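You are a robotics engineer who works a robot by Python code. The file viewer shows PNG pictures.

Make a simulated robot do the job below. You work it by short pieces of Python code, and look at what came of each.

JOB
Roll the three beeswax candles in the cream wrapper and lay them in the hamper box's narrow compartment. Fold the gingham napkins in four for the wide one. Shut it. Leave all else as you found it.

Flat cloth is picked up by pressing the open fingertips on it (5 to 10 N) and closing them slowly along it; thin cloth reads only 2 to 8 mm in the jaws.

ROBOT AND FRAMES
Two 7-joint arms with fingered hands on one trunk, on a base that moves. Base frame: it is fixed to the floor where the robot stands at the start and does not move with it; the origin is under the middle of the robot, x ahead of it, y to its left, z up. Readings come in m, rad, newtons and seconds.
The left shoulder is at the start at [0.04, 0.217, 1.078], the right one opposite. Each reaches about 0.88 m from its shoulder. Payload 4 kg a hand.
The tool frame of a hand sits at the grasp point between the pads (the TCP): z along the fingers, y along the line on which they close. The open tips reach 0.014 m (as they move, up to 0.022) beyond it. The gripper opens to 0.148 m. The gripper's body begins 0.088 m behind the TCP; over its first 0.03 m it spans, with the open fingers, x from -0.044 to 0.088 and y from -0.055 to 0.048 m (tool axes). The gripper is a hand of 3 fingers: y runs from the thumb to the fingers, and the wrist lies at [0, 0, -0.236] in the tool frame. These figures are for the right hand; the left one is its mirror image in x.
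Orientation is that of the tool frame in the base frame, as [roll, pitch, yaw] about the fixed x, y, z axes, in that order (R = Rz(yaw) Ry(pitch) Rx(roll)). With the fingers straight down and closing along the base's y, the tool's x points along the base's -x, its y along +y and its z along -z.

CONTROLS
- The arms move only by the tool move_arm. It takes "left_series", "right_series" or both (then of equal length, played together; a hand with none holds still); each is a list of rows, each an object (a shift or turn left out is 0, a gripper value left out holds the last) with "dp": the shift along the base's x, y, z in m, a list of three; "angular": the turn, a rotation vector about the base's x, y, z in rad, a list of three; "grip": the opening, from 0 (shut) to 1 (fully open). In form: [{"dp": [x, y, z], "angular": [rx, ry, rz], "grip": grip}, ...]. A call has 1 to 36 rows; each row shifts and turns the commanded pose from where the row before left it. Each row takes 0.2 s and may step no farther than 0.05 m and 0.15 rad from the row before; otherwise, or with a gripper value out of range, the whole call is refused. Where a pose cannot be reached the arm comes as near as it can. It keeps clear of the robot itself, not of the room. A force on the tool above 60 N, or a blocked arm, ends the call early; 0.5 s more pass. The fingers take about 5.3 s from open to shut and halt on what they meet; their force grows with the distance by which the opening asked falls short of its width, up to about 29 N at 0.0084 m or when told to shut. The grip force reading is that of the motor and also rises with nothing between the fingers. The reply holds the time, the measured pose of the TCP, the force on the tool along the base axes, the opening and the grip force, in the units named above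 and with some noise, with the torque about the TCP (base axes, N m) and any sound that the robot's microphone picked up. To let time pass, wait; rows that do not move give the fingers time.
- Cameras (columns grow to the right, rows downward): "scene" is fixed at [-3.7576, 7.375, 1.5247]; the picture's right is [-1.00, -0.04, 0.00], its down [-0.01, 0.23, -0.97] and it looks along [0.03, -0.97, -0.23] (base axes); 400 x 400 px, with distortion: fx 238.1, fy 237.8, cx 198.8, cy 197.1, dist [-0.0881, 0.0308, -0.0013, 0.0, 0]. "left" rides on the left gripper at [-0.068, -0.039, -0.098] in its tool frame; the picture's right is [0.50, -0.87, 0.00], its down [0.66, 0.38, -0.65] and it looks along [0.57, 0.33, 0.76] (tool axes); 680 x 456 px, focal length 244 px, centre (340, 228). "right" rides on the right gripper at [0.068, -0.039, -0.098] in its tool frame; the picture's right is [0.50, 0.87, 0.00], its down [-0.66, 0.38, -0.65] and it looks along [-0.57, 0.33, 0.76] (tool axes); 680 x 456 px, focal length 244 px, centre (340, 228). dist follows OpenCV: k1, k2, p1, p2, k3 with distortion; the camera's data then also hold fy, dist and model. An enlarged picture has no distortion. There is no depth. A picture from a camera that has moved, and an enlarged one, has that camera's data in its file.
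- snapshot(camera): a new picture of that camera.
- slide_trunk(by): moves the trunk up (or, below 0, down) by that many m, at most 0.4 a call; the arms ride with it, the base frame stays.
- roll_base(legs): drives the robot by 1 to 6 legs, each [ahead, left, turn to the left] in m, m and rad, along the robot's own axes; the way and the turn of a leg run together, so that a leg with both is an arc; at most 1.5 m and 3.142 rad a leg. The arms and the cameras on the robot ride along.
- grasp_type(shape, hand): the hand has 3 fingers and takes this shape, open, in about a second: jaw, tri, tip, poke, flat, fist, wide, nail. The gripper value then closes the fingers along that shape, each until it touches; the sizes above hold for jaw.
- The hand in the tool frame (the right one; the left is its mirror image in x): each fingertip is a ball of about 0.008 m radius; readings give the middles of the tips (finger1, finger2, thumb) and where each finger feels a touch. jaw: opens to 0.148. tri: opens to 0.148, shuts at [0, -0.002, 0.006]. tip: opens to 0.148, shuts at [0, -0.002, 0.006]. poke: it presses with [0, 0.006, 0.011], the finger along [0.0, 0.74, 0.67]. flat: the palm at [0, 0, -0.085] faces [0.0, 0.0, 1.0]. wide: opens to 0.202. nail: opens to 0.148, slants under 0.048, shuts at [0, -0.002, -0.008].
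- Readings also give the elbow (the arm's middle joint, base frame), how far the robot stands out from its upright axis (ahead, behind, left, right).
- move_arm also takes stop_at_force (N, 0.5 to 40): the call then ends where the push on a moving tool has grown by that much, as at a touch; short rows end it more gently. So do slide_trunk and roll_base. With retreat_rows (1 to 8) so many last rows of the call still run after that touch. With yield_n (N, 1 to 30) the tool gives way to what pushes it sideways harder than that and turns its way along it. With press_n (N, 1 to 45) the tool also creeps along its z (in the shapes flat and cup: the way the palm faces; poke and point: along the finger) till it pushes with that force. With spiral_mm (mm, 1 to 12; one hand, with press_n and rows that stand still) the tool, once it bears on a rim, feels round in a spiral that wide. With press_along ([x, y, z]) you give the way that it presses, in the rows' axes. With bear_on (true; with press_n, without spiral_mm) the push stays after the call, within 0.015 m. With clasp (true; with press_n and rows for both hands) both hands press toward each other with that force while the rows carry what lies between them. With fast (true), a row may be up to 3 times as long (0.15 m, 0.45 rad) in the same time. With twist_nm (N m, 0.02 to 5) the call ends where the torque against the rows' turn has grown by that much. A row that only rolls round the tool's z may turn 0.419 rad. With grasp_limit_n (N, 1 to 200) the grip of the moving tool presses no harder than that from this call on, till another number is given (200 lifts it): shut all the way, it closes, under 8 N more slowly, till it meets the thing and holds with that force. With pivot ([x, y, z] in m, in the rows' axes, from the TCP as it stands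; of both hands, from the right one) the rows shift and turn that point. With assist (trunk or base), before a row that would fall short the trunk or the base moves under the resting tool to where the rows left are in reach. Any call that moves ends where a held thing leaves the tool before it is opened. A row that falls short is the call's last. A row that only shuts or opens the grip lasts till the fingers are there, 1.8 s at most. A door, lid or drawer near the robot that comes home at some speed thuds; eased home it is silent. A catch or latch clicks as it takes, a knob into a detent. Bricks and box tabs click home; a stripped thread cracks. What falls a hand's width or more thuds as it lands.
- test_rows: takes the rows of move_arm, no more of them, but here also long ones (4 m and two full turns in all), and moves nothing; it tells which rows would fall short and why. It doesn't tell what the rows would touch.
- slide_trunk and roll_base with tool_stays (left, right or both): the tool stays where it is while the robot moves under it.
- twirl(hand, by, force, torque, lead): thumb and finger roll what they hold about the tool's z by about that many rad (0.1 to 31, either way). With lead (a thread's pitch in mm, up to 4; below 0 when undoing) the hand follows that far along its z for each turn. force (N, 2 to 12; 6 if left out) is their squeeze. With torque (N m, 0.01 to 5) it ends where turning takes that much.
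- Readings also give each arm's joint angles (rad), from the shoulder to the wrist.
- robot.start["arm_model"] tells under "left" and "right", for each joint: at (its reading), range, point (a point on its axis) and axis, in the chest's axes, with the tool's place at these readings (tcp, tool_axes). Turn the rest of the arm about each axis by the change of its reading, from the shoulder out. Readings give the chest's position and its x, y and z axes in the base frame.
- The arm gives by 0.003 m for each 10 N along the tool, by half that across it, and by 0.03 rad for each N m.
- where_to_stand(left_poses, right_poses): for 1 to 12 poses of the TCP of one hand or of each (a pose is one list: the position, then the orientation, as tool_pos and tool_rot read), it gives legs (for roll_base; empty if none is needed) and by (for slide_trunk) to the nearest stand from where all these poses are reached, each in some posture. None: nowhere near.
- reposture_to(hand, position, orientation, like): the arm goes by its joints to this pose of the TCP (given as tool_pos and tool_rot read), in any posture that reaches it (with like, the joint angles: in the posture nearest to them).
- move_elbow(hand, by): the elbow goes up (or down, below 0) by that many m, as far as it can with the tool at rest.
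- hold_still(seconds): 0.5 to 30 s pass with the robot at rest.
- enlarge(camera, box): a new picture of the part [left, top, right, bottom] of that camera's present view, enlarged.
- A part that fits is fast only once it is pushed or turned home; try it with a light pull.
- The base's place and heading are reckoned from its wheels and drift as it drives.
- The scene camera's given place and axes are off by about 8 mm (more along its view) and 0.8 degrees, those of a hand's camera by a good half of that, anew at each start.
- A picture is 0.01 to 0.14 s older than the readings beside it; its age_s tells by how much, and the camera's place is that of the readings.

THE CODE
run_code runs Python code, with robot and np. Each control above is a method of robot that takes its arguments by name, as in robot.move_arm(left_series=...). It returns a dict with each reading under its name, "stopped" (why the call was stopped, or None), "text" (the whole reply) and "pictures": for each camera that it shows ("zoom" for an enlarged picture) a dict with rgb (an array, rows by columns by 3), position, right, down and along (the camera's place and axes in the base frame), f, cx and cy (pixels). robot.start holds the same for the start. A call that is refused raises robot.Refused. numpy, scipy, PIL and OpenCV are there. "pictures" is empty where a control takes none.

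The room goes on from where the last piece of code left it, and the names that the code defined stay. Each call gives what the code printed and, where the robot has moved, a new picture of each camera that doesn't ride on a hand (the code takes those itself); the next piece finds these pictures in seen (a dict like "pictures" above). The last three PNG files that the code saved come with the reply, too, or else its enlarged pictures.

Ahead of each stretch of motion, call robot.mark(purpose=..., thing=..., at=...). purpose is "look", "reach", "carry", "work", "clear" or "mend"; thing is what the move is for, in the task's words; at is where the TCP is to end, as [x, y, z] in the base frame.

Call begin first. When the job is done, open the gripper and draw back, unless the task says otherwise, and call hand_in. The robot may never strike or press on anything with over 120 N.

Request:
begin()

```text
The code runs in /workdir/runs/start0.
clock: 0.0
left_tool_pos: [0.2691, 0.2732, 1.0985]
left_tool_rot: [-3.135, -0.002, -3.14]
left_contact_force: [0.0, 0.0, 0.0]
left_moment: [0.0, 0.0, 0.0]
left_width: 0.1478
left_grasp_force: 0.0
left_shape: jaw
left_fingertips: [[-0.0714, 0.0405, 0.0052], [0.071, 0.0407, 0.006], [0.0003, -0.0819, 0.0056]]
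left_joint angles: [2.372, 1.047, -1.503, 2.227, -1.67, 2.405, -1.152]
left_elbow: [0.184, 0.518, 1.229]
right_tool_pos: [0.383, -0.0079, 1.1203]
right_tool_rot: [3.142, 0.0, -3.14]
right_contact_force: [0.0, 0.0, 0.0]
right_moment: [0.0, 0.0, 0.0]
right_width: 0.1478
right_grasp_force: 0.1
right_shape: jaw
right_fingertips: [[0.0723, 0.0408, 0.0062], [-0.0714, 0.0409, 0.0059], [-0.0004, -0.0822, 0.0056]]
right_joint angles: [2.093, 0.23, -1.328, 1.648, -1.894, 2.354, 2.253]
right_elbow: [0.35, -0.272, 1.265]
trunk travel left (down, up): [-0.248, 0.258]
robot x, y, heading: [-0.0018, -0.0017, -0.0]
stands out: [0.46, 0.28, 0.58, 0.33]
chest position: [0.0039, 0.0014, 1.0773]
chest axes: [[1.0, 0.0, -0.0036], [0.0, 1.0, -0.0013], [0.0036, 0.0013, 1.0]]
at 0 s; pictures: scene
```

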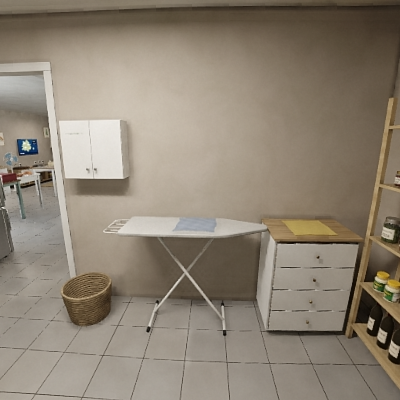

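```python
from PIL import Image
import json
print(robot.start.keys())
print(robot.start['text'] if 'text' in robot.start else '')
print(json.dumps(robot.start['arm_model'], default=lambda o: np.asarray(o).tolist()))
def save(p,name):
    Image.fromarray(np.asarray(p['rgb']).astype(np.uint8)).save(name)
for c in ['left','right']:
    r=robot.snapshot(camera=c)
    p=r['pictures'][c]
    print({k:v for k,v in p.items() if k!='rgb'})
    save(p,c+'.png')
r=robot.enlarge(camera='scene',box=[0,110,100,260])
save(r['pictures']['zoom'],'z.png')
```

```text
dict_keys(['stopped', 'text', 'clock', 'left_tool_pos', 'left_tool_rot', 'left_contact_force', 'left_moment', 'left_width', 'left_grasp_force', 'left_shape', 'left_fingertips', 'left_joint angles', 'left_elbow', 'right_tool_pos', 'right_tool_rot', 'right_contact_force', 'right_moment', 'right_width', 'right_grasp_force', 'right_shape', 'right_fingertips', 'right_joint angles', 'right_elbow', 'trunk travel left (down, up)', 'robot x, y, heading', 'stands out', 'chest position', 'chest axes', 'pictures', 'arm_model'])
clock: 0.0
left_tool_pos: [0.2691, 0.2732, 1.0985]
left_tool_rot: [-3.135, -0.002, -3.14]
left_contact_force: [0.0, 0.0, 0.0]
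left_moment: [0.0, 0.0, 0.0]
left_width: 0.1478
left_grasp_force: 0.0
left_shape: jaw
left_fingertips: [[-0.0714, 0.0405, 0.0052], [0.071, 0.0407, 0.006], [0.0003, -0.0819, 0.0056]]
left_joint angles: [2.372, 1.047, -1.503, 2.227, -1.67, 2.405, -1.152]
left_elbow: [0.184, 0.518, 1.229]
right_tool_pos: [0.383, -0.0079, 1.1203]
right_tool_rot: [3.142, 0.0, -3.14]
right_contact_force: [0.0, 0.0, 0.0]
right_moment: [0.0, 0.0, 0.0]
right_width: 0.1478
right_grasp_force: 0.1
right_shape: jaw
right_fingertips: [[0.0723, 0.0408, 0.0062], [-0.0714, 0.0409, 0.0059], [-0.0004, -0.0822, 0.0056]]
right_joint angles: [2.093, 0.23, -1.328, 1.648, -1.894, 2.354, 2.253]
right_elbow: [0.35, -0.272, 1.265]
trunk travel left (down, up): [-0.248, 0.258]
robot x, y, heading: [-0.0018, -0.0017, -0.0]
stands out: [0.46, 0.28, 0.58, 0.33]
chest position: [0.0039, 0.0014, 1.0773]
chest axes: [[1.0, 0.0, -0.0036], [0.0, 1.0, -0.0013], [0.0036, 0.0013, 1.0]]
{"left": {"at": [2.3719, 1.04807, -1.50255, 2.22669, -1.66976, 2.40489, -1.15209], "range": [[-1.15192, 2.96706], [-0.40143, 2.56563], [-2.56563, 2.56563], [0.03491, 2.51327], [-2.86234, 2.86234], [-2.86234, 2.86234], [-3.00197, 3.00197]], "point": [[0.0361, 0.145, 0.0011], [0.0361, 0.2151, 0.0012], [0.074, 0.31, 0.0408], [0.1791, 0.5164, 0.1532], [0.2174, 0.4458, 0.2017], [0.2599, 0.2713, 0.2603], [0.2602, 0.2711, 0.2053]], "axis": [[0.0, -1.0, -0.0013], [-0.7206, -0.0009, 0.6933], [-0.3461, -0.866, -0.3609], [0.7599, -0.0332, -0.6492], [-0.225, 0.9236, -0.3105], [0.348, 0.7939, 0.4985], [-0.0053, 0.0044, 1.0]], "slides": [false, false, false, false, false, false, false], "tcp": [0.2611, 0.2703, 0.0246], "tool_axes": [[-1.0, -0.0018, -0.0053], [-0.0017, 1.0, -0.0044], [0.0053, -0.0044, -1.0]]}, "right": {"at": [2.09248, 0.23091, -1.32854, 1.64707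, -1.89368, 2.3541, 2.25305], "range": [[-1.15192, 2.96706], [-0.40143, 2.56563], [-2.56563, 2.56563], [0.03491, 2.51327], [-2.86234, 2.86234], [-2.86234, 2.86234], [-3.00197, 3.00197]], "point": [[0.0361, -0.1478, 0.0008], [0.0361, -0.218, 0.0007], [0.1284, -0.2431, 0.0541], [0.3459, -0.2734, 0.1885], [0.3719, -0.1929, 0.2289], [0.3734, -0.0117, 0.2822], [0.3737, -0.0115, 0.2272]], "axis": [[0.0, -1.0, -0.0013], [0.5014, 0.0012, -0.8652], [0.8422, -0.2296, 0.4878], [-0.5343, -0.2346, 0.8121], [0.0075, 0.9593, 0.2822], [-0.5435, 0.6731, -0.5015], [0.0064, 0.0033, -1.0]], "slides": [false, false, false, false, false, false, false], "tcp": [0.3749, -0.0109, 0.0465], "tool_axes": [[-1.0, -0.0011, -0.0064], [-0.0011, 1.0, 0.0033], [0.0064, 0.0033, -1.0]]}}
{'position': array([0.3369, 0.2343, 1.1965]), 'right': array([-0.4987, -0.8668,  0.0068]), 'down': array([-0.655,  0.382,  0.652]), 'along': array([-0.5678,  0.3207, -0.7581]), 'f': 243.6, 'cx': 340.0, 'cy': 228.0, 'age_s': 0.048}
{'position': array([ 0.315 , -0.0464,  1.2174]), 'right': array([-5.007e-01,  8.656e-01,  8.000e-04]), 'down': array([0.6552, 0.3784, 0.6538]), 'along': array([ 0.5657,  0.328 , -0.7566]), 'f': 243.6, 'cx': 340.0, 'cy': 228.0, 'age_s': 0.056}
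at 0 s; pictures: left.png, right.png, z.png
```

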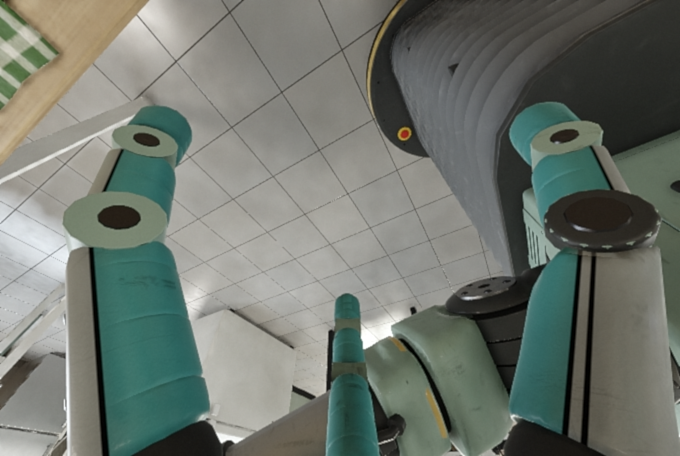

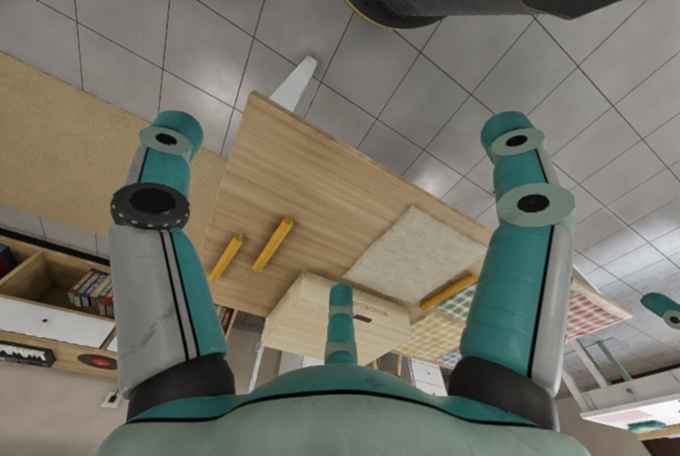

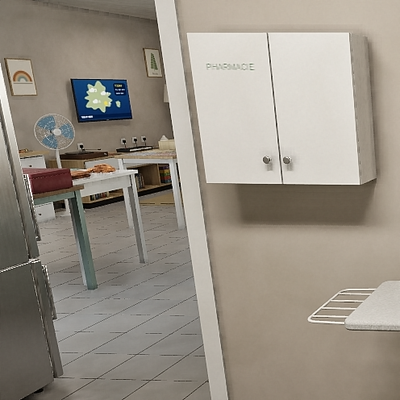

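```python
P0={}
for n,b in [('a',[190,180,430,380]),('b',[330,190,570,380]),('c',[480,240,680,400])]:
    r=robot.enlarge(camera='right',box=b)
    P0[n]=r['pictures']['zoom']
    print({k:v for k,v in P0[n].items() if k!='rgb'},P0[n]['rgb'].shape)
    save(P0[n],n+'.png')
P0['r']=robot.snapshot(camera='right')['pictures']['right']
P0['l']=robot.snapshot(camera='left')['pictures']['left']
```

```text
{'position': array([ 0.315 , -0.0464,  1.2174]), 'right': array([-5.007e-01,  8.656e-01,  8.000e-04]), 'down': array([0.6552, 0.3784, 0.6538]), 'along': array([ 0.5657,  0.328 , -0.7566]), 'f': 555.4, 'cx': 408.4, 'cy': 109.4, 'age_s': 0.056} (456, 680, 3)
{'position': array([ 0.315 , -0.0464,  1.2174]), 'right': array([-5.007e-01,  8.656e-01,  8.000e-04]), 'down': array([0.6552, 0.3784, 0.6538]), 'along': array([ 0.5657,  0.328 , -0.7566]), 'f': 584.6, 'cx': 76.0, 'cy': 91.2, 'age_s': 0.056} (456, 680, 3)
{'position': array([ 0.315 , -0.0464,  1.2174]), 'right': array([-5.007e-01,  8.656e-01,  8.000e-04]), 'down': array([0.6552, 0.3784, 0.6538]), 'along': array([ 0.5657,  0.328 , -0.7566]), 'f': 694.2, 'cx': -289.0, 'cy': -34.2, 'age_s': 0.056} (456, 680, 3)
at 0 s; pictures: a.png, b.png, c.png
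```

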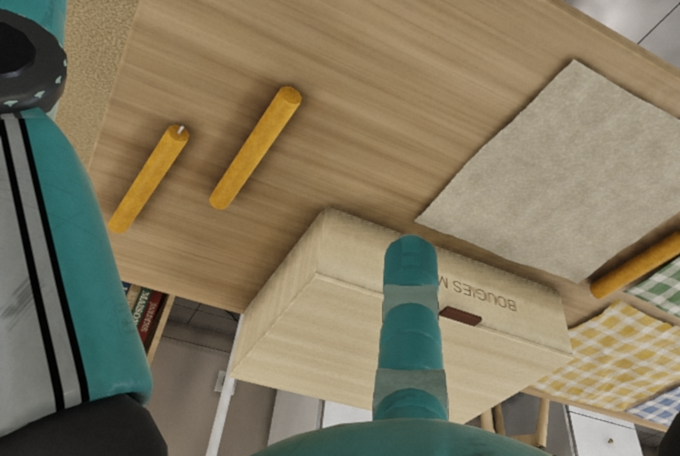

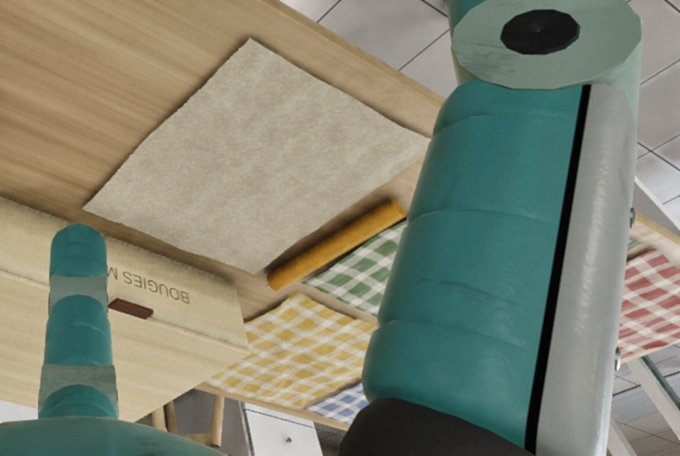

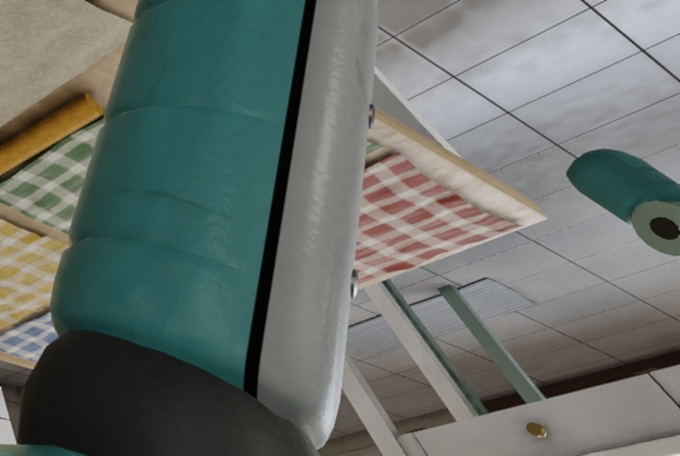

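```python
import cv2
from scipy.spatial.transform import Rotation as Rot
np.set_printoptions(precision=4,suppress=True,linewidth=160)
def ray(p,u,v):
    d=np.array(p['along'])+np.array(p['right'])*(u-p['cx'])/p['f']+np.array(p['down'])*(v-p['cy'])/p['f']
    return np.array(p['position']),d/np.linalg.norm(d)
def onz(p,u,v,z):
    o,d=ray(p,u,v); return o+d*(z-o[2])/d[2]
def proj(p,X):
    X=np.asarray(X,float)-np.array(p['position'])
    z=X@np.array(p['along'])
    return np.stack([p['cx']+p['f']*(X@np.array(p['right']))/z,p['cy']+p['f']*(X@np.array(p['down']))/z],-1),z
def tri(obs):
    A=np.zeros((3,3));b=np.zeros(3)
    for p,u,v in obs:
        o,d=ray(p,u,v);M=np.eye(3)-np.outer(d,d);A+=M;b+=M@o
    X=np.linalg.solve(A,b)
    return X,[np.round(proj(p,X)[0]-[u,v],1) for p,u,v in obs]
def ortho(p,z,xr,yr,res=0.001,grid=0.05,name=None):
    # up = +x, left = +y
    xs=np.arange(xr[1],xr[0],-res);ys=np.arange(yr[1],yr[0],-res)
    X,Y=np.meshgrid(xs,ys,indexing='ij')
    uv,d=proj(p,np.stack([X,Y,np.full_like(X,z)],-1))
    uv[d<=0.01]=-10
    im=cv2.remap(np.asarray(p['rgb']).astype(np.uint8),uv[...,0].astype(np.float32),uv[...,1].astype(np.float32),cv2.INTER_CUBIC)
    im=np.ascontiguousarray(im)
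    if grid:
        ov=im.copy()
        for x in np.arange(np.ceil(xr[0]/grid)*grid,xr[1],grid):
            r=int(round((xr[1]-x)/res));cv2.line(ov,(0,r),(im.shape[1],r),(0,0,255),1);cv2.putText(im,'%.2f'%x,(2,r-2),0,0.4,(255,0,0),1);cv2.putText(ov,'%.2f'%x,(2,r-2),0,0.4,(255,0,0),1)
        for y in np.arange(np.ceil(yr[0]/grid)*grid,yr[1],grid):
            c=int(round((yr[1]-y)/res));cv2.line(ov,(c,0),(c,im.shape[0]),(0,0,255),1);cv2.putText(im,'%.2f'%y,(c+2,12),0,0.4,(255,0,0),1);cv2.putText(ov,'%.2f'%y,(c+2,12),0,0.4,(255,0,0),1)
        im=cv2.addWeighted(im,0.75,ov,0.25,0)
    if name: Image.fromarray(im).save(name)
    return im
def virt(p,look,f=400,W=900,H=700,name=None,up=(0,0,1)):
    a=np.array(look,float)-np.array(p['position']);a/=np.linalg.norm(a)
    r=np.cross(a,up);r/=np.linalg.norm(r);d=np.cross(a,r)
    U,V=np.meshgrid(np.arange(W),np.arange(H))
    D=a+r*((U-W/2)/f)[...,None]+d*((V-H/2)/f)[...,None]
    uv,z=proj(p,np.array(p['position'])+D);uv[z<=0.01]=-10
    im=cv2.remap(np.asarray(p['rgb']).astype(np.uint8),uv[...,0].astype(np.float32),uv[...,1].astype(np.float32),cv2.INTER_CUBIC)
    q=dict(rgb=im,position=np.array(p['position']),right=r,down=d,along=a,f=f,cx=W/2,cy=H/2)
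    if name: Image.fromarray(im).save(name)
    return q
r=robot.enlarge(camera='left',box=[0,0,240,200]);P0['lz']=r['pictures']['zoom'];save(P0['lz'],'lz.png')
# table front edge: points in right picture and left picture
for z in [0.70,0.72,0.74,0.76,0.78,0.8,0.85,0.9]:
    print(z,[onz(P0['r'],u,v,z)[:2] for u,v in [(252,91),(490,230),(632,316)]],[onz(P0['l'],u,v,z)[:2] for u,v in [(148,0),(0,163)]])
virt(P0['r'],[0.7,0.1,0.75],f=420,name='v.png')
ortho(P0['r'],0.75,[0.3,1.3],[-0.5,0.9],res=0.0013,grid=0.1,name='o.png');
```

```text
0.7 [array([ 0.489 , -0.1373]), array([0.4961, 0.5491]), array([0.5164, 1.4499])] [array([0.4953, 0.4679]), array([0.4967, 0.9876])]
0.72 [array([ 0.4822, -0.1338]), array([0.4891, 0.5261]), array([0.5086, 1.3921])] [array([0.4889, 0.4585]), array([0.4903, 0.9573])]
0.74 [array([ 0.4755, -0.1302]), array([0.4821, 0.5031]), array([0.5008, 1.3342])] [array([0.4826, 0.4491]), array([0.4838, 0.9269])]
0.76 [array([ 0.4688, -0.1267]), array([0.4751, 0.4801]), array([0.4931, 1.2764])] [array([0.4762, 0.4397]), array([0.4774, 0.8966])]
0.78 [array([ 0.4621, -0.1232]), array([0.4681, 0.4571]), array([0.4853, 1.2186])] [array([0.4698, 0.4303]), array([0.4709, 0.8662])]
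0.8 [array([ 0.4553, -0.1197]), array([0.4611, 0.434 ]), array([0.4775, 1.1607])] [array([0.4634, 0.4209]), array([0.4645, 0.8359])]
0.85 [array([ 0.4385, -0.1109]), array([0.4436, 0.3765]), array([0.458 , 1.0161])] [array([0.4475, 0.3973]), array([0.4484, 0.76  ])]
0.9 [array([ 0.4217, -0.1021]), array([0.4261, 0.3189]), array([0.4386, 0.8715])] [array([0.4315, 0.3738]), array([0.4323, 0.6842])]
at 0 s; pictures: lz.png, v.png, o.png
```

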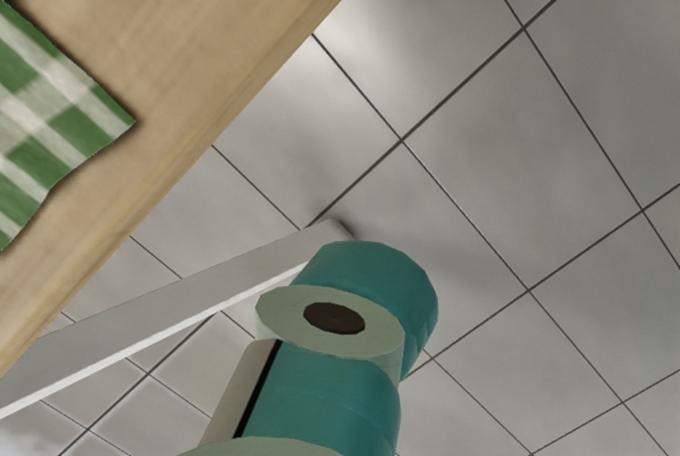

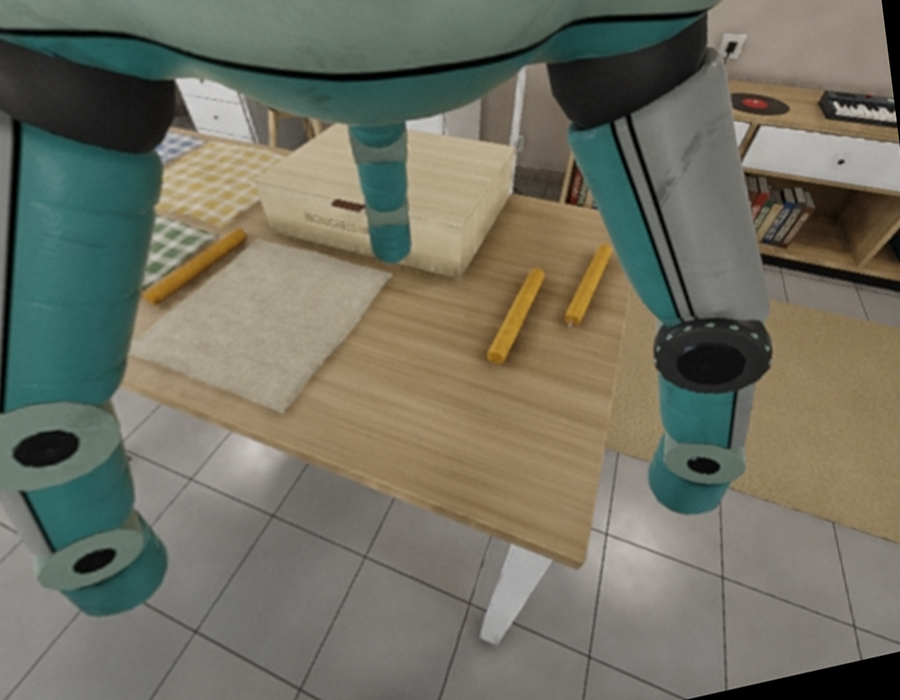

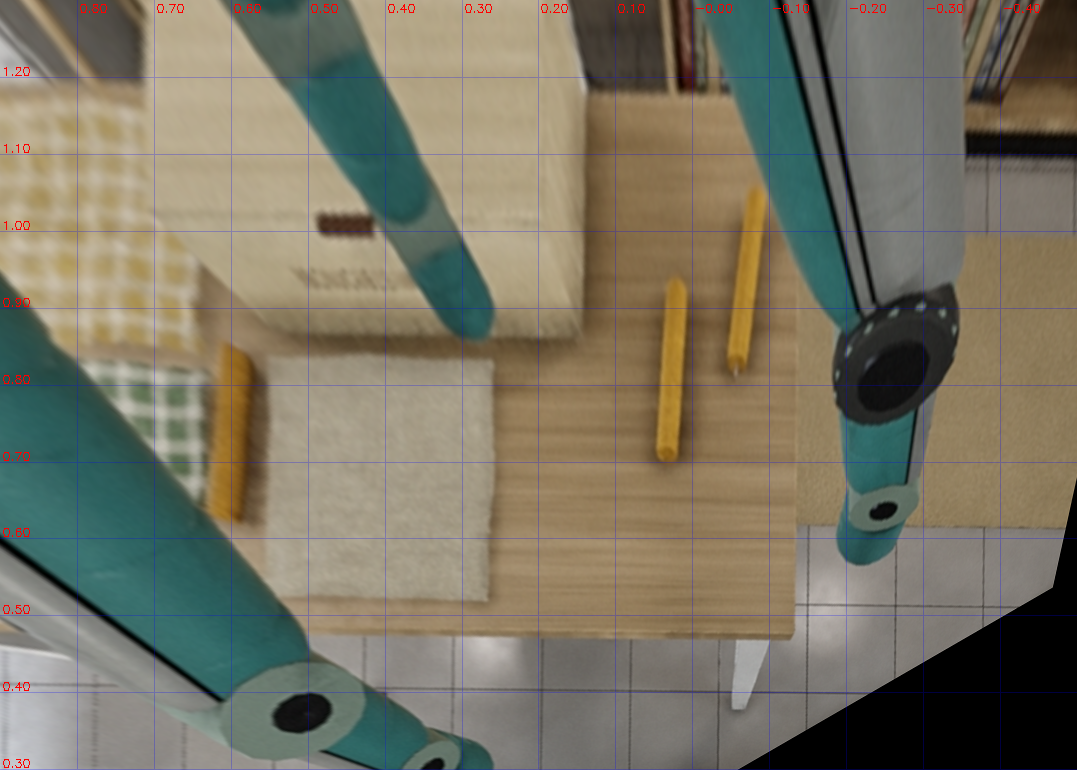

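```python
r=robot.enlarge(camera='scene',box=[10,140,70,200]);P0['s']=r['pictures']['zoom'];save(P0['s'],'s.png')
print({k:v for k,v in P0['s'].items() if k!='rgb'})
for z in [0.1,0.2,0.3]:
    print(z,[onz(P0['l'],u,v,z)[:2] for u,v in [(395,5),(368,70),(380,130),(420,157)]],[onz(P0['r'],u,v,z)[:2] for u,v in [(347,2),(400,27),(440,22)]])
print('leg foot',onz(P0['r'],312,60,0),onz(P0['l'],143,100,0))
ortho(P0['r'],0.75,[0.4,1.3],[0.4,1.6],res=0.0013,grid=0.1,name='o.png');
ortho(P0['l'],0.75,[0.3,0.8],[0.3,1.2],res=0.001,grid=0.1,name='ol.png');
import inspect
print([m for m in dir(robot) if not m.startswith('_')])
```

```text
{'position': array([-3.7576,  7.375 ,  1.5247]), 'right': array([-0.9994, -0.0354,  0.    ]), 'down': array([-0.0082,  0.2304, -0.9731]), 'along': array([ 0.0345, -0.9725, -0.2305]), 'f': 1433.5, 'cx': 1194.6, 'cy': 370.1, 'age_s': 0.079}
0.1 [array([0.2714, 0.0523]), array([0.1508, 0.2095]), array([-0.0785,  0.2609]), array([-0.2899,  0.147 ])] [array([ 0.2686, -0.0449]), array([0.2303, 0.151 ]), array([0.1495, 0.2637])]
0.2 [array([0.2774, 0.0689]), array([0.1678, 0.2118]), array([-0.0407,  0.2584]), array([-0.2327,  0.155 ])] [array([ 0.2728, -0.045 ]), array([0.2379, 0.1334]), array([0.1643, 0.236 ])]
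0.3 [array([0.2834, 0.0855]), array([0.1848, 0.214 ]), array([-0.0028,  0.256 ]), array([-0.1755,  0.1629])] [array([ 0.2769, -0.0452]), array([0.2454, 0.1157]), array([0.1791, 0.2082])]
leg foot [ 0.4878 -0.0791  0.    ] [0.5312 1.1223 0.    ]
['Refused', 'start']
at 0 s; pictures: s.png, o.png, ol.png
```

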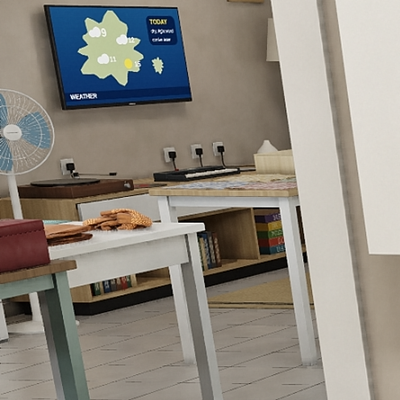

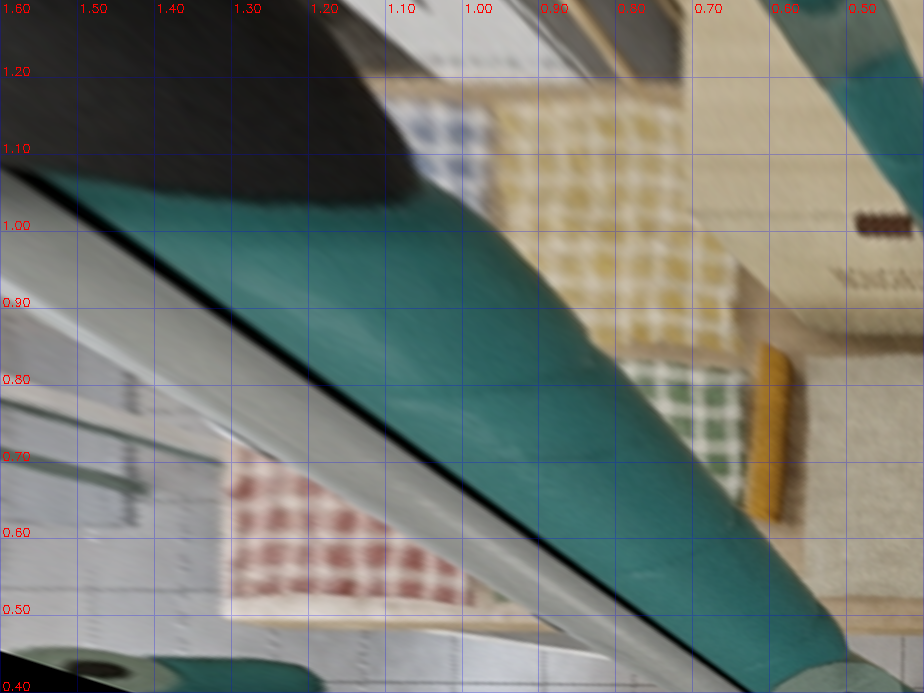

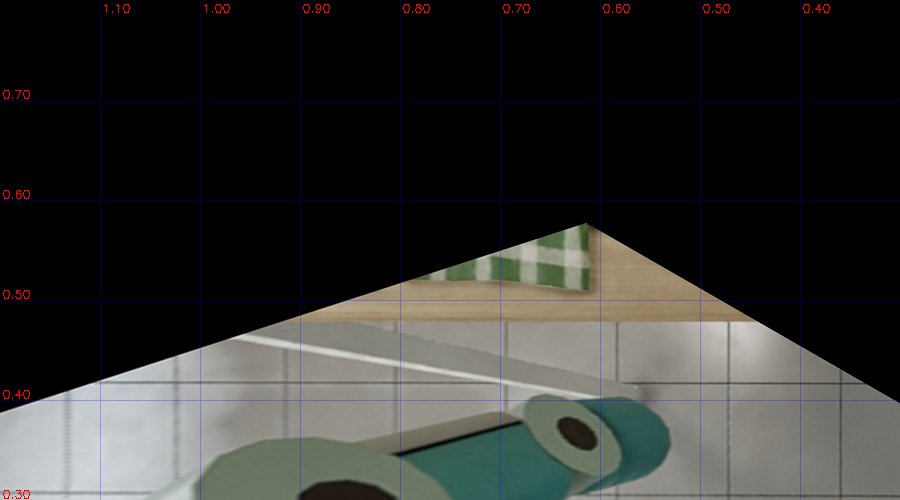

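```python
import time
for uv in [(440,20),(480,14),(530,12),(570,18),(610,3)]:
    print('R',uv,[onz(P0['r'],*uv,z)[:2] for z in (0.3,0.6,0.79,0.9)])
for uv in [(392,50),(430,160),(470,220),(497,180),(505,110),(525,85),(560,60),(640,0),(523,190),(600,160),(680,125)]:
    print('L',uv,[onz(P0['l'],*uv,z)[:2] for z in (0.3,0.6,0.79,0.9)])
r=robot.enlarge(camera='right',box=[330,0,680,100]);save(r['pictures']['zoom'],'a.png')
r=robot.enlarge(camera='left',box=[340,0,680,280]);save(r['pictures']['zoom'],'b.png')
AM=robot.start['arm_model']
def fk(h,q,chest=None):
    m=AM[h];T=np.eye(4);pts=[]
    for i in range(7):
        a=np.array(m['axis'][i]);a=a/np.linalg.norm(a);p=np.array(m['point'][i])
        pts.append((T@np.r_[p,1])[:3])
        R=Rot.from_rotvec(a*(q[i]-m['at'][i])).as_matrix();M=np.eye(4);M[:3,:3]=R;M[:3,3]=p-R@p
        T=T@M
    pos=(T@np.r_[m['tcp'],1])[:3];Rm=T[:3,:3]@np.array(m['tool_axes']).T
    return pos,Rm,np.array(pts)
for h in ['left','right']:
    print(fk(h,robot.start[h+'_joint angles'])[:2])
ortho(P0['r'],0.79,[0.4,1.2],[-0.2,1.25],res=0.0013,grid=0.1,name='o.png');
```

```text
R (440, 20) [array([0.1759, 0.205 ]), array([0.2214, 0.1228]), array([0.2502, 0.0707]), array([0.2669, 0.0406])]
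R (480, 14) [array([0.1098, 0.2936]), array([0.1769, 0.1824]), array([0.2194, 0.112 ]), array([0.244 , 0.0712])]
R (530, 12) [array([0.0363, 0.4121]), array([0.1274, 0.2622]), array([0.1852, 0.1672]), array([0.2186, 0.1122])]
R (570, 18) [array([-0.0131,  0.5231]), array([0.0942, 0.3369]), array([0.1622, 0.2189]), array([0.2015, 0.1506])]
R (610, 3) [array([-0.0861,  0.5865]), array([0.0451, 0.3795]), array([0.1281, 0.2484]), array([0.1762, 0.1726])]
L (392, 50) [array([0.1947, 0.13  ]), array([0.2423, 0.1649]), array([0.2724, 0.187 ]), array([0.2899, 0.1998])]
L (430, 160) [array([-0.2074,  0.1328]), array([-0.0252,  0.1667]), array([0.0901, 0.1883]), array([0.1569, 0.2007])]
L (470, 220) [array([-0.6018,  0.0559]), array([-0.2877,  0.1156]), array([-0.0887,  0.1534]), array([0.0264, 0.1753])]
L (497, 180) [array([-0.4356, -0.084 ]), array([-0.1771,  0.0225]), array([-0.0134,  0.09  ]), array([0.0814, 0.129 ])]
L (505, 110) [array([-0.1563, -0.1442]), array([ 0.0087, -0.0175]), array([0.1133, 0.0627]), array([0.1738, 0.1091])]
L (525, 85) [array([-0.1068, -0.2092]), array([ 0.0417, -0.0608]), array([0.1357, 0.0332]), array([0.1902, 0.0876])]
L (560, 60) [array([-0.0857, -0.307 ]), array([ 0.0557, -0.1259]), array([ 0.1453, -0.0112]), array([0.1971, 0.0553])]
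L (640, 0) [array([-0.0381, -0.4937]), array([ 0.0874, -0.2501]), array([ 0.1669, -0.0958]), array([ 0.2129, -0.0065])]
L (523, 190) [array([-0.5445, -0.1748]), array([-0.2495, -0.0379]), array([-0.0627,  0.0488]), array([0.0454, 0.099 ])]
L (600, 160) [array([-0.5446, -0.4491]), array([-0.2496, -0.2204]), array([-0.0628, -0.0756]), array([0.0454, 0.0083])]
L (680, 125) [array([-0.5269, -0.6853]), array([-0.2378, -0.3775]), array([-0.0548, -0.1827]), array([ 0.0512, -0.0698])]
(array([0.2611, 0.2702, 0.0245]), array([[-1.    , -0.0011,  0.0052],
       [-0.0012,  1.    , -0.0031],
       [-0.0052, -0.0031, -1.    ]]))
(array([ 0.3746, -0.0106,  0.0466]), array([[-1.    , -0.0029,  0.0076],
       [-0.0029,  1.    ,  0.0029],
       [-0.0076,  0.0029, -1.    ]]))
at 0 s; pictures: a.png, b.png, o.png
```

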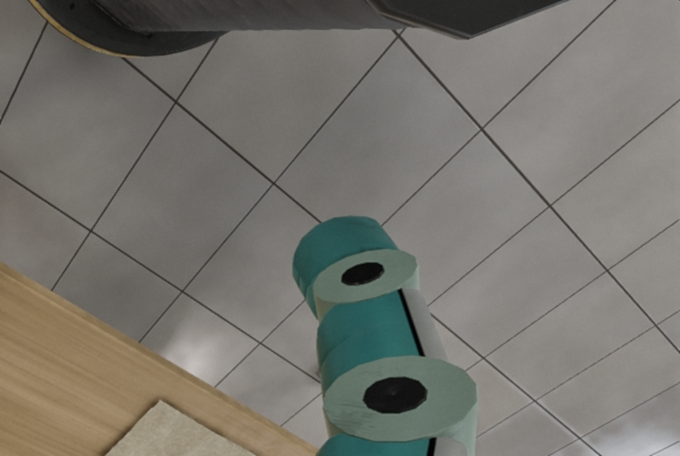

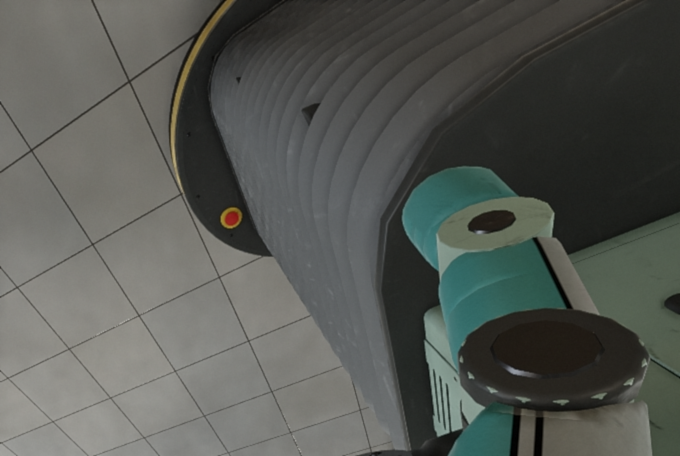

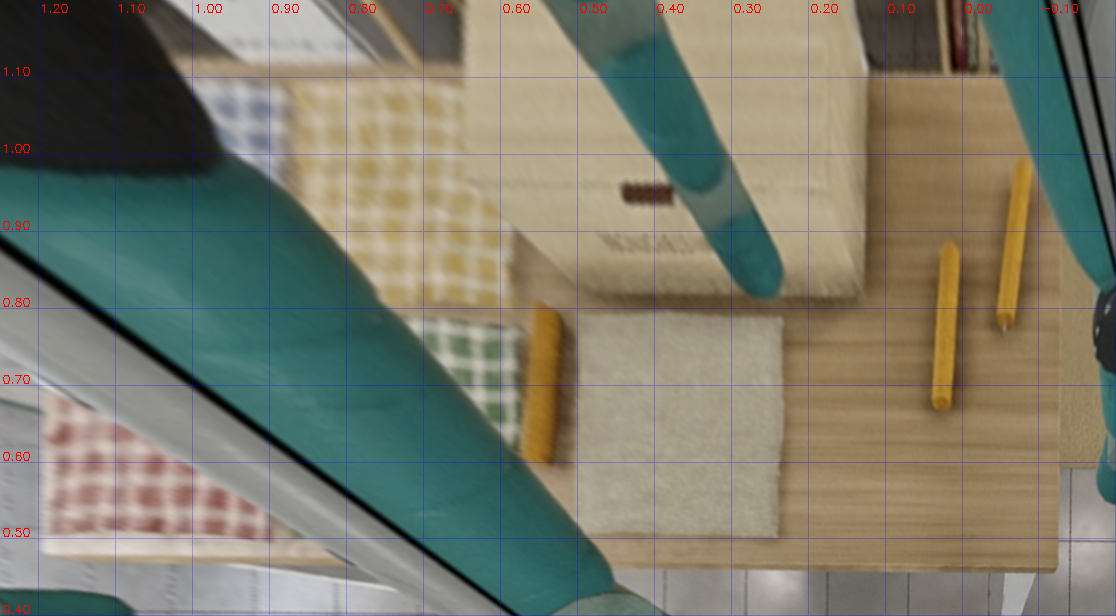

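```python
LOG=[]
S=dict(robot.start)
def upd(r,show=True):
    global S
    S=dict(S);S.update({k:v for k,v in r.items() if k not in('pictures',)})
    if show:
        print('t=%.1f'%r.get('clock',-1),'stopped:',r.get('stopped'))
        for h in ('left','right'):
            if h+'_tool_pos' in r:
                print(' ',h,np.array(r[h+'_tool_pos']),np.array(r[h+'_tool_rot']),'F',np.array(r[h+'_contact_force']),'w',r[h+'_width'],'g',r[h+'_grasp_force'])
    return r
def snap(c,name=None):
    p=robot.snapshot(camera=c)['pictures'][c]
    if name: save(p,name)
    return p
def zoom(c,box,name=None):
    p=robot.enlarge(camera=c,box=[int(round(b)) for b in box])['pictures']['zoom']
    if name: save(p,name)
    return p
robot.mark(purpose='reach',thing='hamper box lid',at=[0.55,0.32,1.12])
t0=time.time()
r=upd(robot.roll_base(legs=[[0.17,0.33,0]]))
print(time.time()-t0)
print(r['text'])
P1={'r':snap('right','r.png')}
virt(P1['r'],[0.85,0.4,0.79],f=420,name='v.png')
ortho(P1['r'],0.79,[0.4,1.2],[-0.2,1.25],res=0.0013,grid=0.1,name='o.png');
```

```text
t=3.2 stopped: None
  left [0.4388 0.5997 1.0985] [-3.135 -0.002  3.138] F [ 0.3 -0.1  0.3] w 0.1478 g 0.0
  right [0.5516 0.3179 1.1204] [-3.142 -0.002  3.138] F [0.  0.6 0.8] w 0.1478 g 0.0
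1.8264236450195312
clock: 3.2
left_tool_pos: [0.4388, 0.5997, 1.0985]
left_tool_rot: [-3.135, -0.002, 3.138]
left_contact_force: [0.3, -0.1, 0.3]
left_moment: [0.03, 0.05, -0.01]
left_width: 0.1478
left_grasp_force: 0.0
left_shape: jaw
left_fingertips: [[-0.0714, 0.0405, 0.0052], [0.071, 0.0407, 0.006], [0.0003, -0.0819, 0.0056]]
left_joint angles: [2.37, 1.049, -1.503, 2.227, -1.67, 2.403, -1.152]
left_elbow: [0.354, 0.845, 1.2291]
right_tool_pos: [0.5516, 0.3179, 1.1204]
right_tool_rot: [-3.142, -0.002, 3.138]
right_contact_force: [0.0, 0.6, 0.8]
right_moment: [-0.11, 0.03, -0.02]
right_width: 0.1478
right_grasp_force: 0.0
right_shape: jaw
right_fingertips: [[0.0723, 0.0408, 0.0062], [-0.0714, 0.0409, 0.0059], [-0.0004, -0.0822, 0.0056]]
right_joint angles: [2.093, 0.23, -1.33, 1.646, -1.894, 2.354, 2.251]
right_elbow: [0.518, 0.055, 1.265]
trunk travel left (down, up): [-0.248, 0.258]
robot x, y, heading: [0.1676, 0.3263, -0.005]
stands out: [0.46, 0.28, 0.58, 0.34]
chest position: [0.1723, 0.3291, 1.0773]
chest axes: [[1.0, -0.0043, -0.0034], [0.0043, 1.0, -0.0008], [0.0034, 0.0008, 1.0]]
at 3 s; pictures: scene, r.png, v.png, o.png
```

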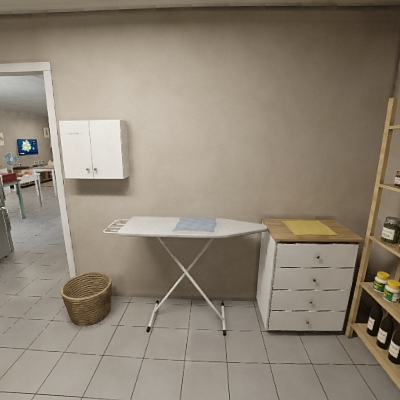

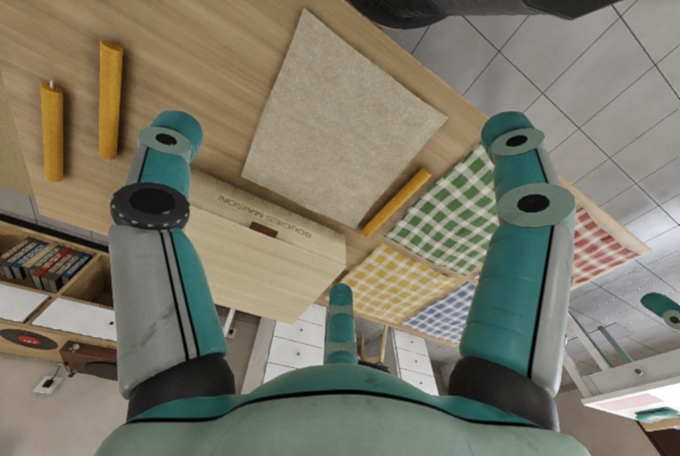

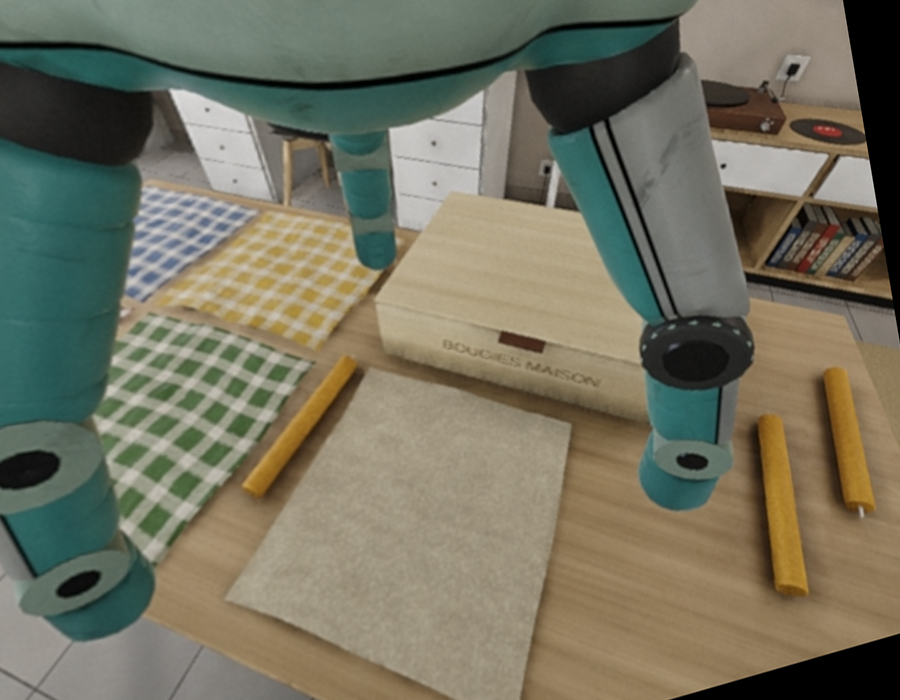

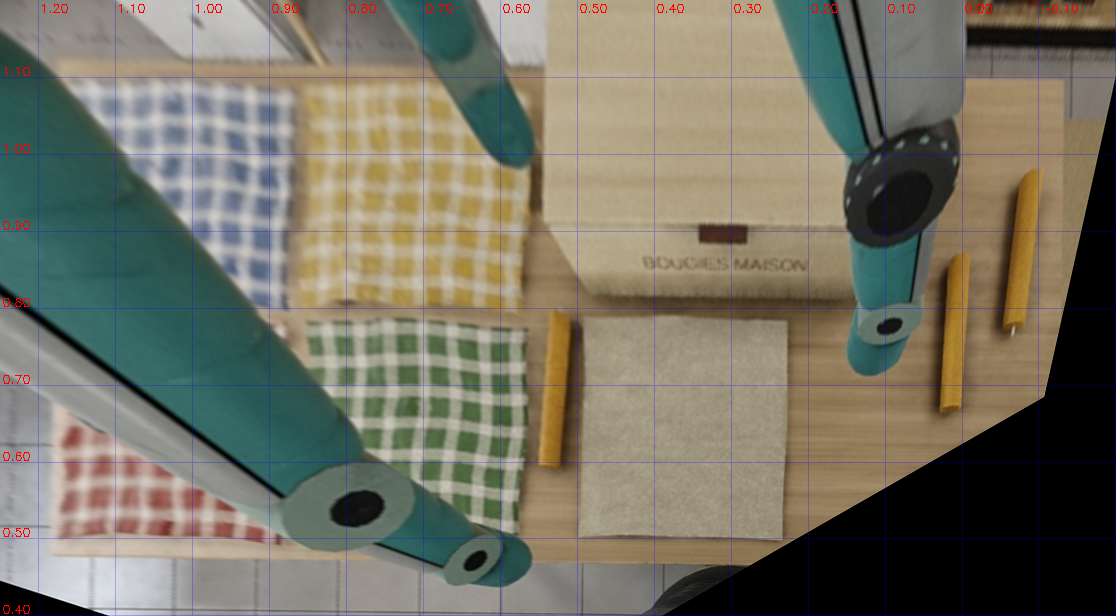

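```python
P1['tab']=zoom('right',[225,195,305,250],'a.png')
P1['box']=zoom('right',[170,150,370,330],'b.png')
P1['cand']=zoom('right',[20,25,160,195],'c.png')
for k in ['tab','box','cand']: print(k,P1[k]['f'],P1[k]['cx'],P1[k]['cy'])
print('wrap near right',tri([(P0['b'],251,38),(P1['r'],304,8)]))
print('wrap far right',tri([(P0['b'],83,208),(P1['r'],242,176)]))
print('wrap far left',tri([(P0['b'],254,274),(P1['r'],355,229)]))
print('table left corner',tri([(P0['c'],547,216),(P1['r'],652,251)]))
```

```text
tab 2019.5 961.8 273.6
box 617.1 517.3 197.6
cand 653.4 912.0 544.5
wrap near right (array([0.4976, 0.2359, 0.8004]), [array([-0.6,  0.4]), array([ 0.3, -0.3])])
wrap far right (array([0.7769, 0.2308, 0.7982]), [array([ 0.3, -0.2]), array([-0.2,  0.1])])
wrap far left (array([0.7817, 0.4898, 0.8005]), [array([ 0.1, -0.1]), array([-0.1,  0. ])])
table left corner (array([0.4782, 1.1844, 0.7918]), [array([-1.5, -0.4]), array([0.7, 0.1])])
at 3 s; pictures: a.png, b.png, c.png
```

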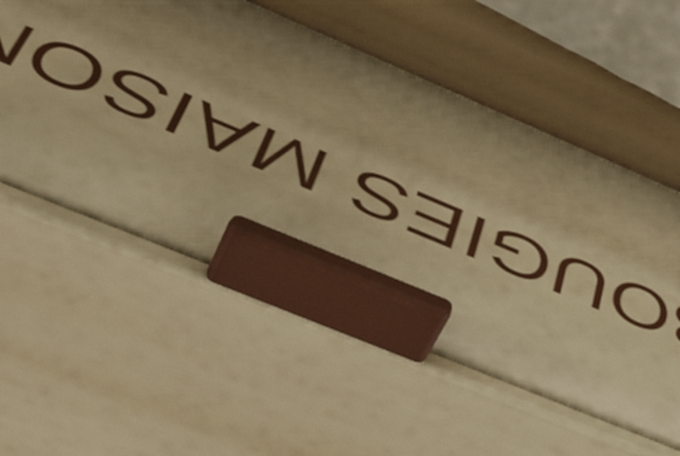

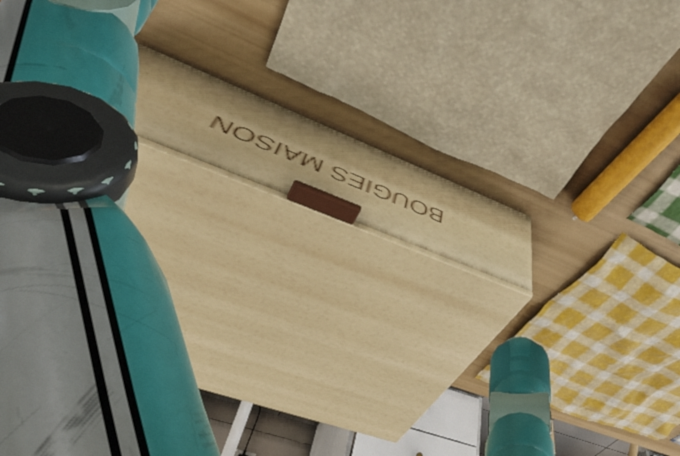

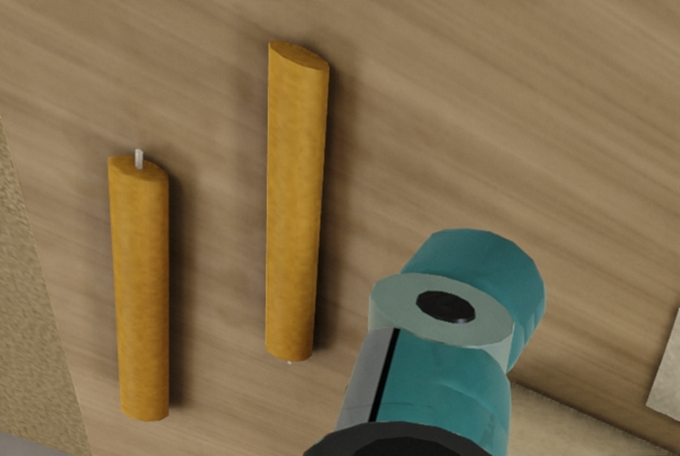

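```python
def crop(p,box,k,name):
    im=np.asarray(p['rgb']).astype(np.uint8)[box[1]:box[3],box[0]:box[2]]
    im=cv2.resize(im,None,fx=k,fy=k,interpolation=cv2.INTER_CUBIC)
    Image.fromarray(im).save(name)
crop(P0['a'],[430,295,500,340],10,'a.png')
print('lid front left',tri([(P0['a'],574,357),(P1['box'],532,296)]))
print('bottom front left',tri([(P0['a'],563,302),(P1['box'],529,217)]))
print('tab left front',tri([(P0['a'],482,319),(P1['tab'],450,312)]))
print('tab left back',tri([(P0['a'],475,326),(P1['tab'],422,362)]))
X=tri([(P0['a'],574,357),(P1['box'],532,296)])[0]
zl=X[2]
print('lid: fr',onz(P0['a'],316,273,zl),'br',onz(P0['a'],232,376,zl),'bl',onz(P1['box'],398,441,zl))
print('bottom fr',onz(P0['a'],326,208,0.797),'br',onz(P0['a'],245,312,0.797))
for z in [zl,zl-0.004]:
    print('tab',[onz(P1['tab'],u,v,z) for u,v in [(232,226),(450,312),(422,362),(207,277)]])
print('c1 near',tri([(P0['a'],290,96),(P1['cand'],299,55)]))
print('c2 near',tri([(P0['a'],178,134),(P1['cand'],139,168)]))
print('c1',onz(P1['cand'],299,55,0.808),onz(P1['cand'],289,352,0.808))
print('c2',onz(P1['cand'],139,168,0.808),onz(P1['cand'],145,412,0.808))
P1['c3']=zoom('right',[350,155,450,245],'c.png')
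ortho(P1['r'],0.798,[0.45,1.15],[-0.15,0.65],res=0.0008,grid=0.05,name='o.png');
```

```text
lid front left (array([0.8116, 0.4819, 0.8922]), [array([-0.3,  0.4]), array([ 0.5, -0.6])])
bottom front left (array([0.7898, 0.465 , 0.8303]), [array([ 1.2, -1. ]), array([-1.9,  1.5])])
tab left front (array([0.7934, 0.3289, 0.8906]), [array([ 0.1, -0.1]), array([-0.9,  0.5])])
tab left back (array([0.8078, 0.3285, 0.8929]), [array([-0.1,  0.1]), array([ 0.4, -0.7])])
lid: fr [0.8004 0.1239 0.8922] br [1.0779 0.1259 0.8922] bl [1.0842 0.4787 0.8922]
bottom fr [0.8113 0.1286 0.797 ] br [1.0871 0.125  0.797 ]
tab [array([0.7912, 0.2808, 0.8922]), array([0.7916, 0.3287, 0.8922]), array([0.8088, 0.3286, 0.8922]), array([0.8077, 0.2803, 0.8922])]
tab [array([0.795 , 0.2808, 0.8882]), array([0.7954, 0.3293, 0.8882]), array([0.8128, 0.3292, 0.8882]), array([0.8117, 0.2803, 0.8882])]
c1 near (array([0.6626, 0.0253, 0.8068]), [array([ 0.9, -0.7]), array([-1.8,  1.3])])
c2 near (array([ 0.7662, -0.054 ,  0.8064]), [array([ 1. , -0.9]), array([-2.2,  1.4])])
c1 [0.6611 0.0268 0.808 ] [0.8485 0.0156 0.808 ]
c2 [ 0.7637 -0.0516  0.808 ] [ 0.9511 -0.0742  0.808 ]
at 3 s; pictures: a.png, c.png, o.png
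```

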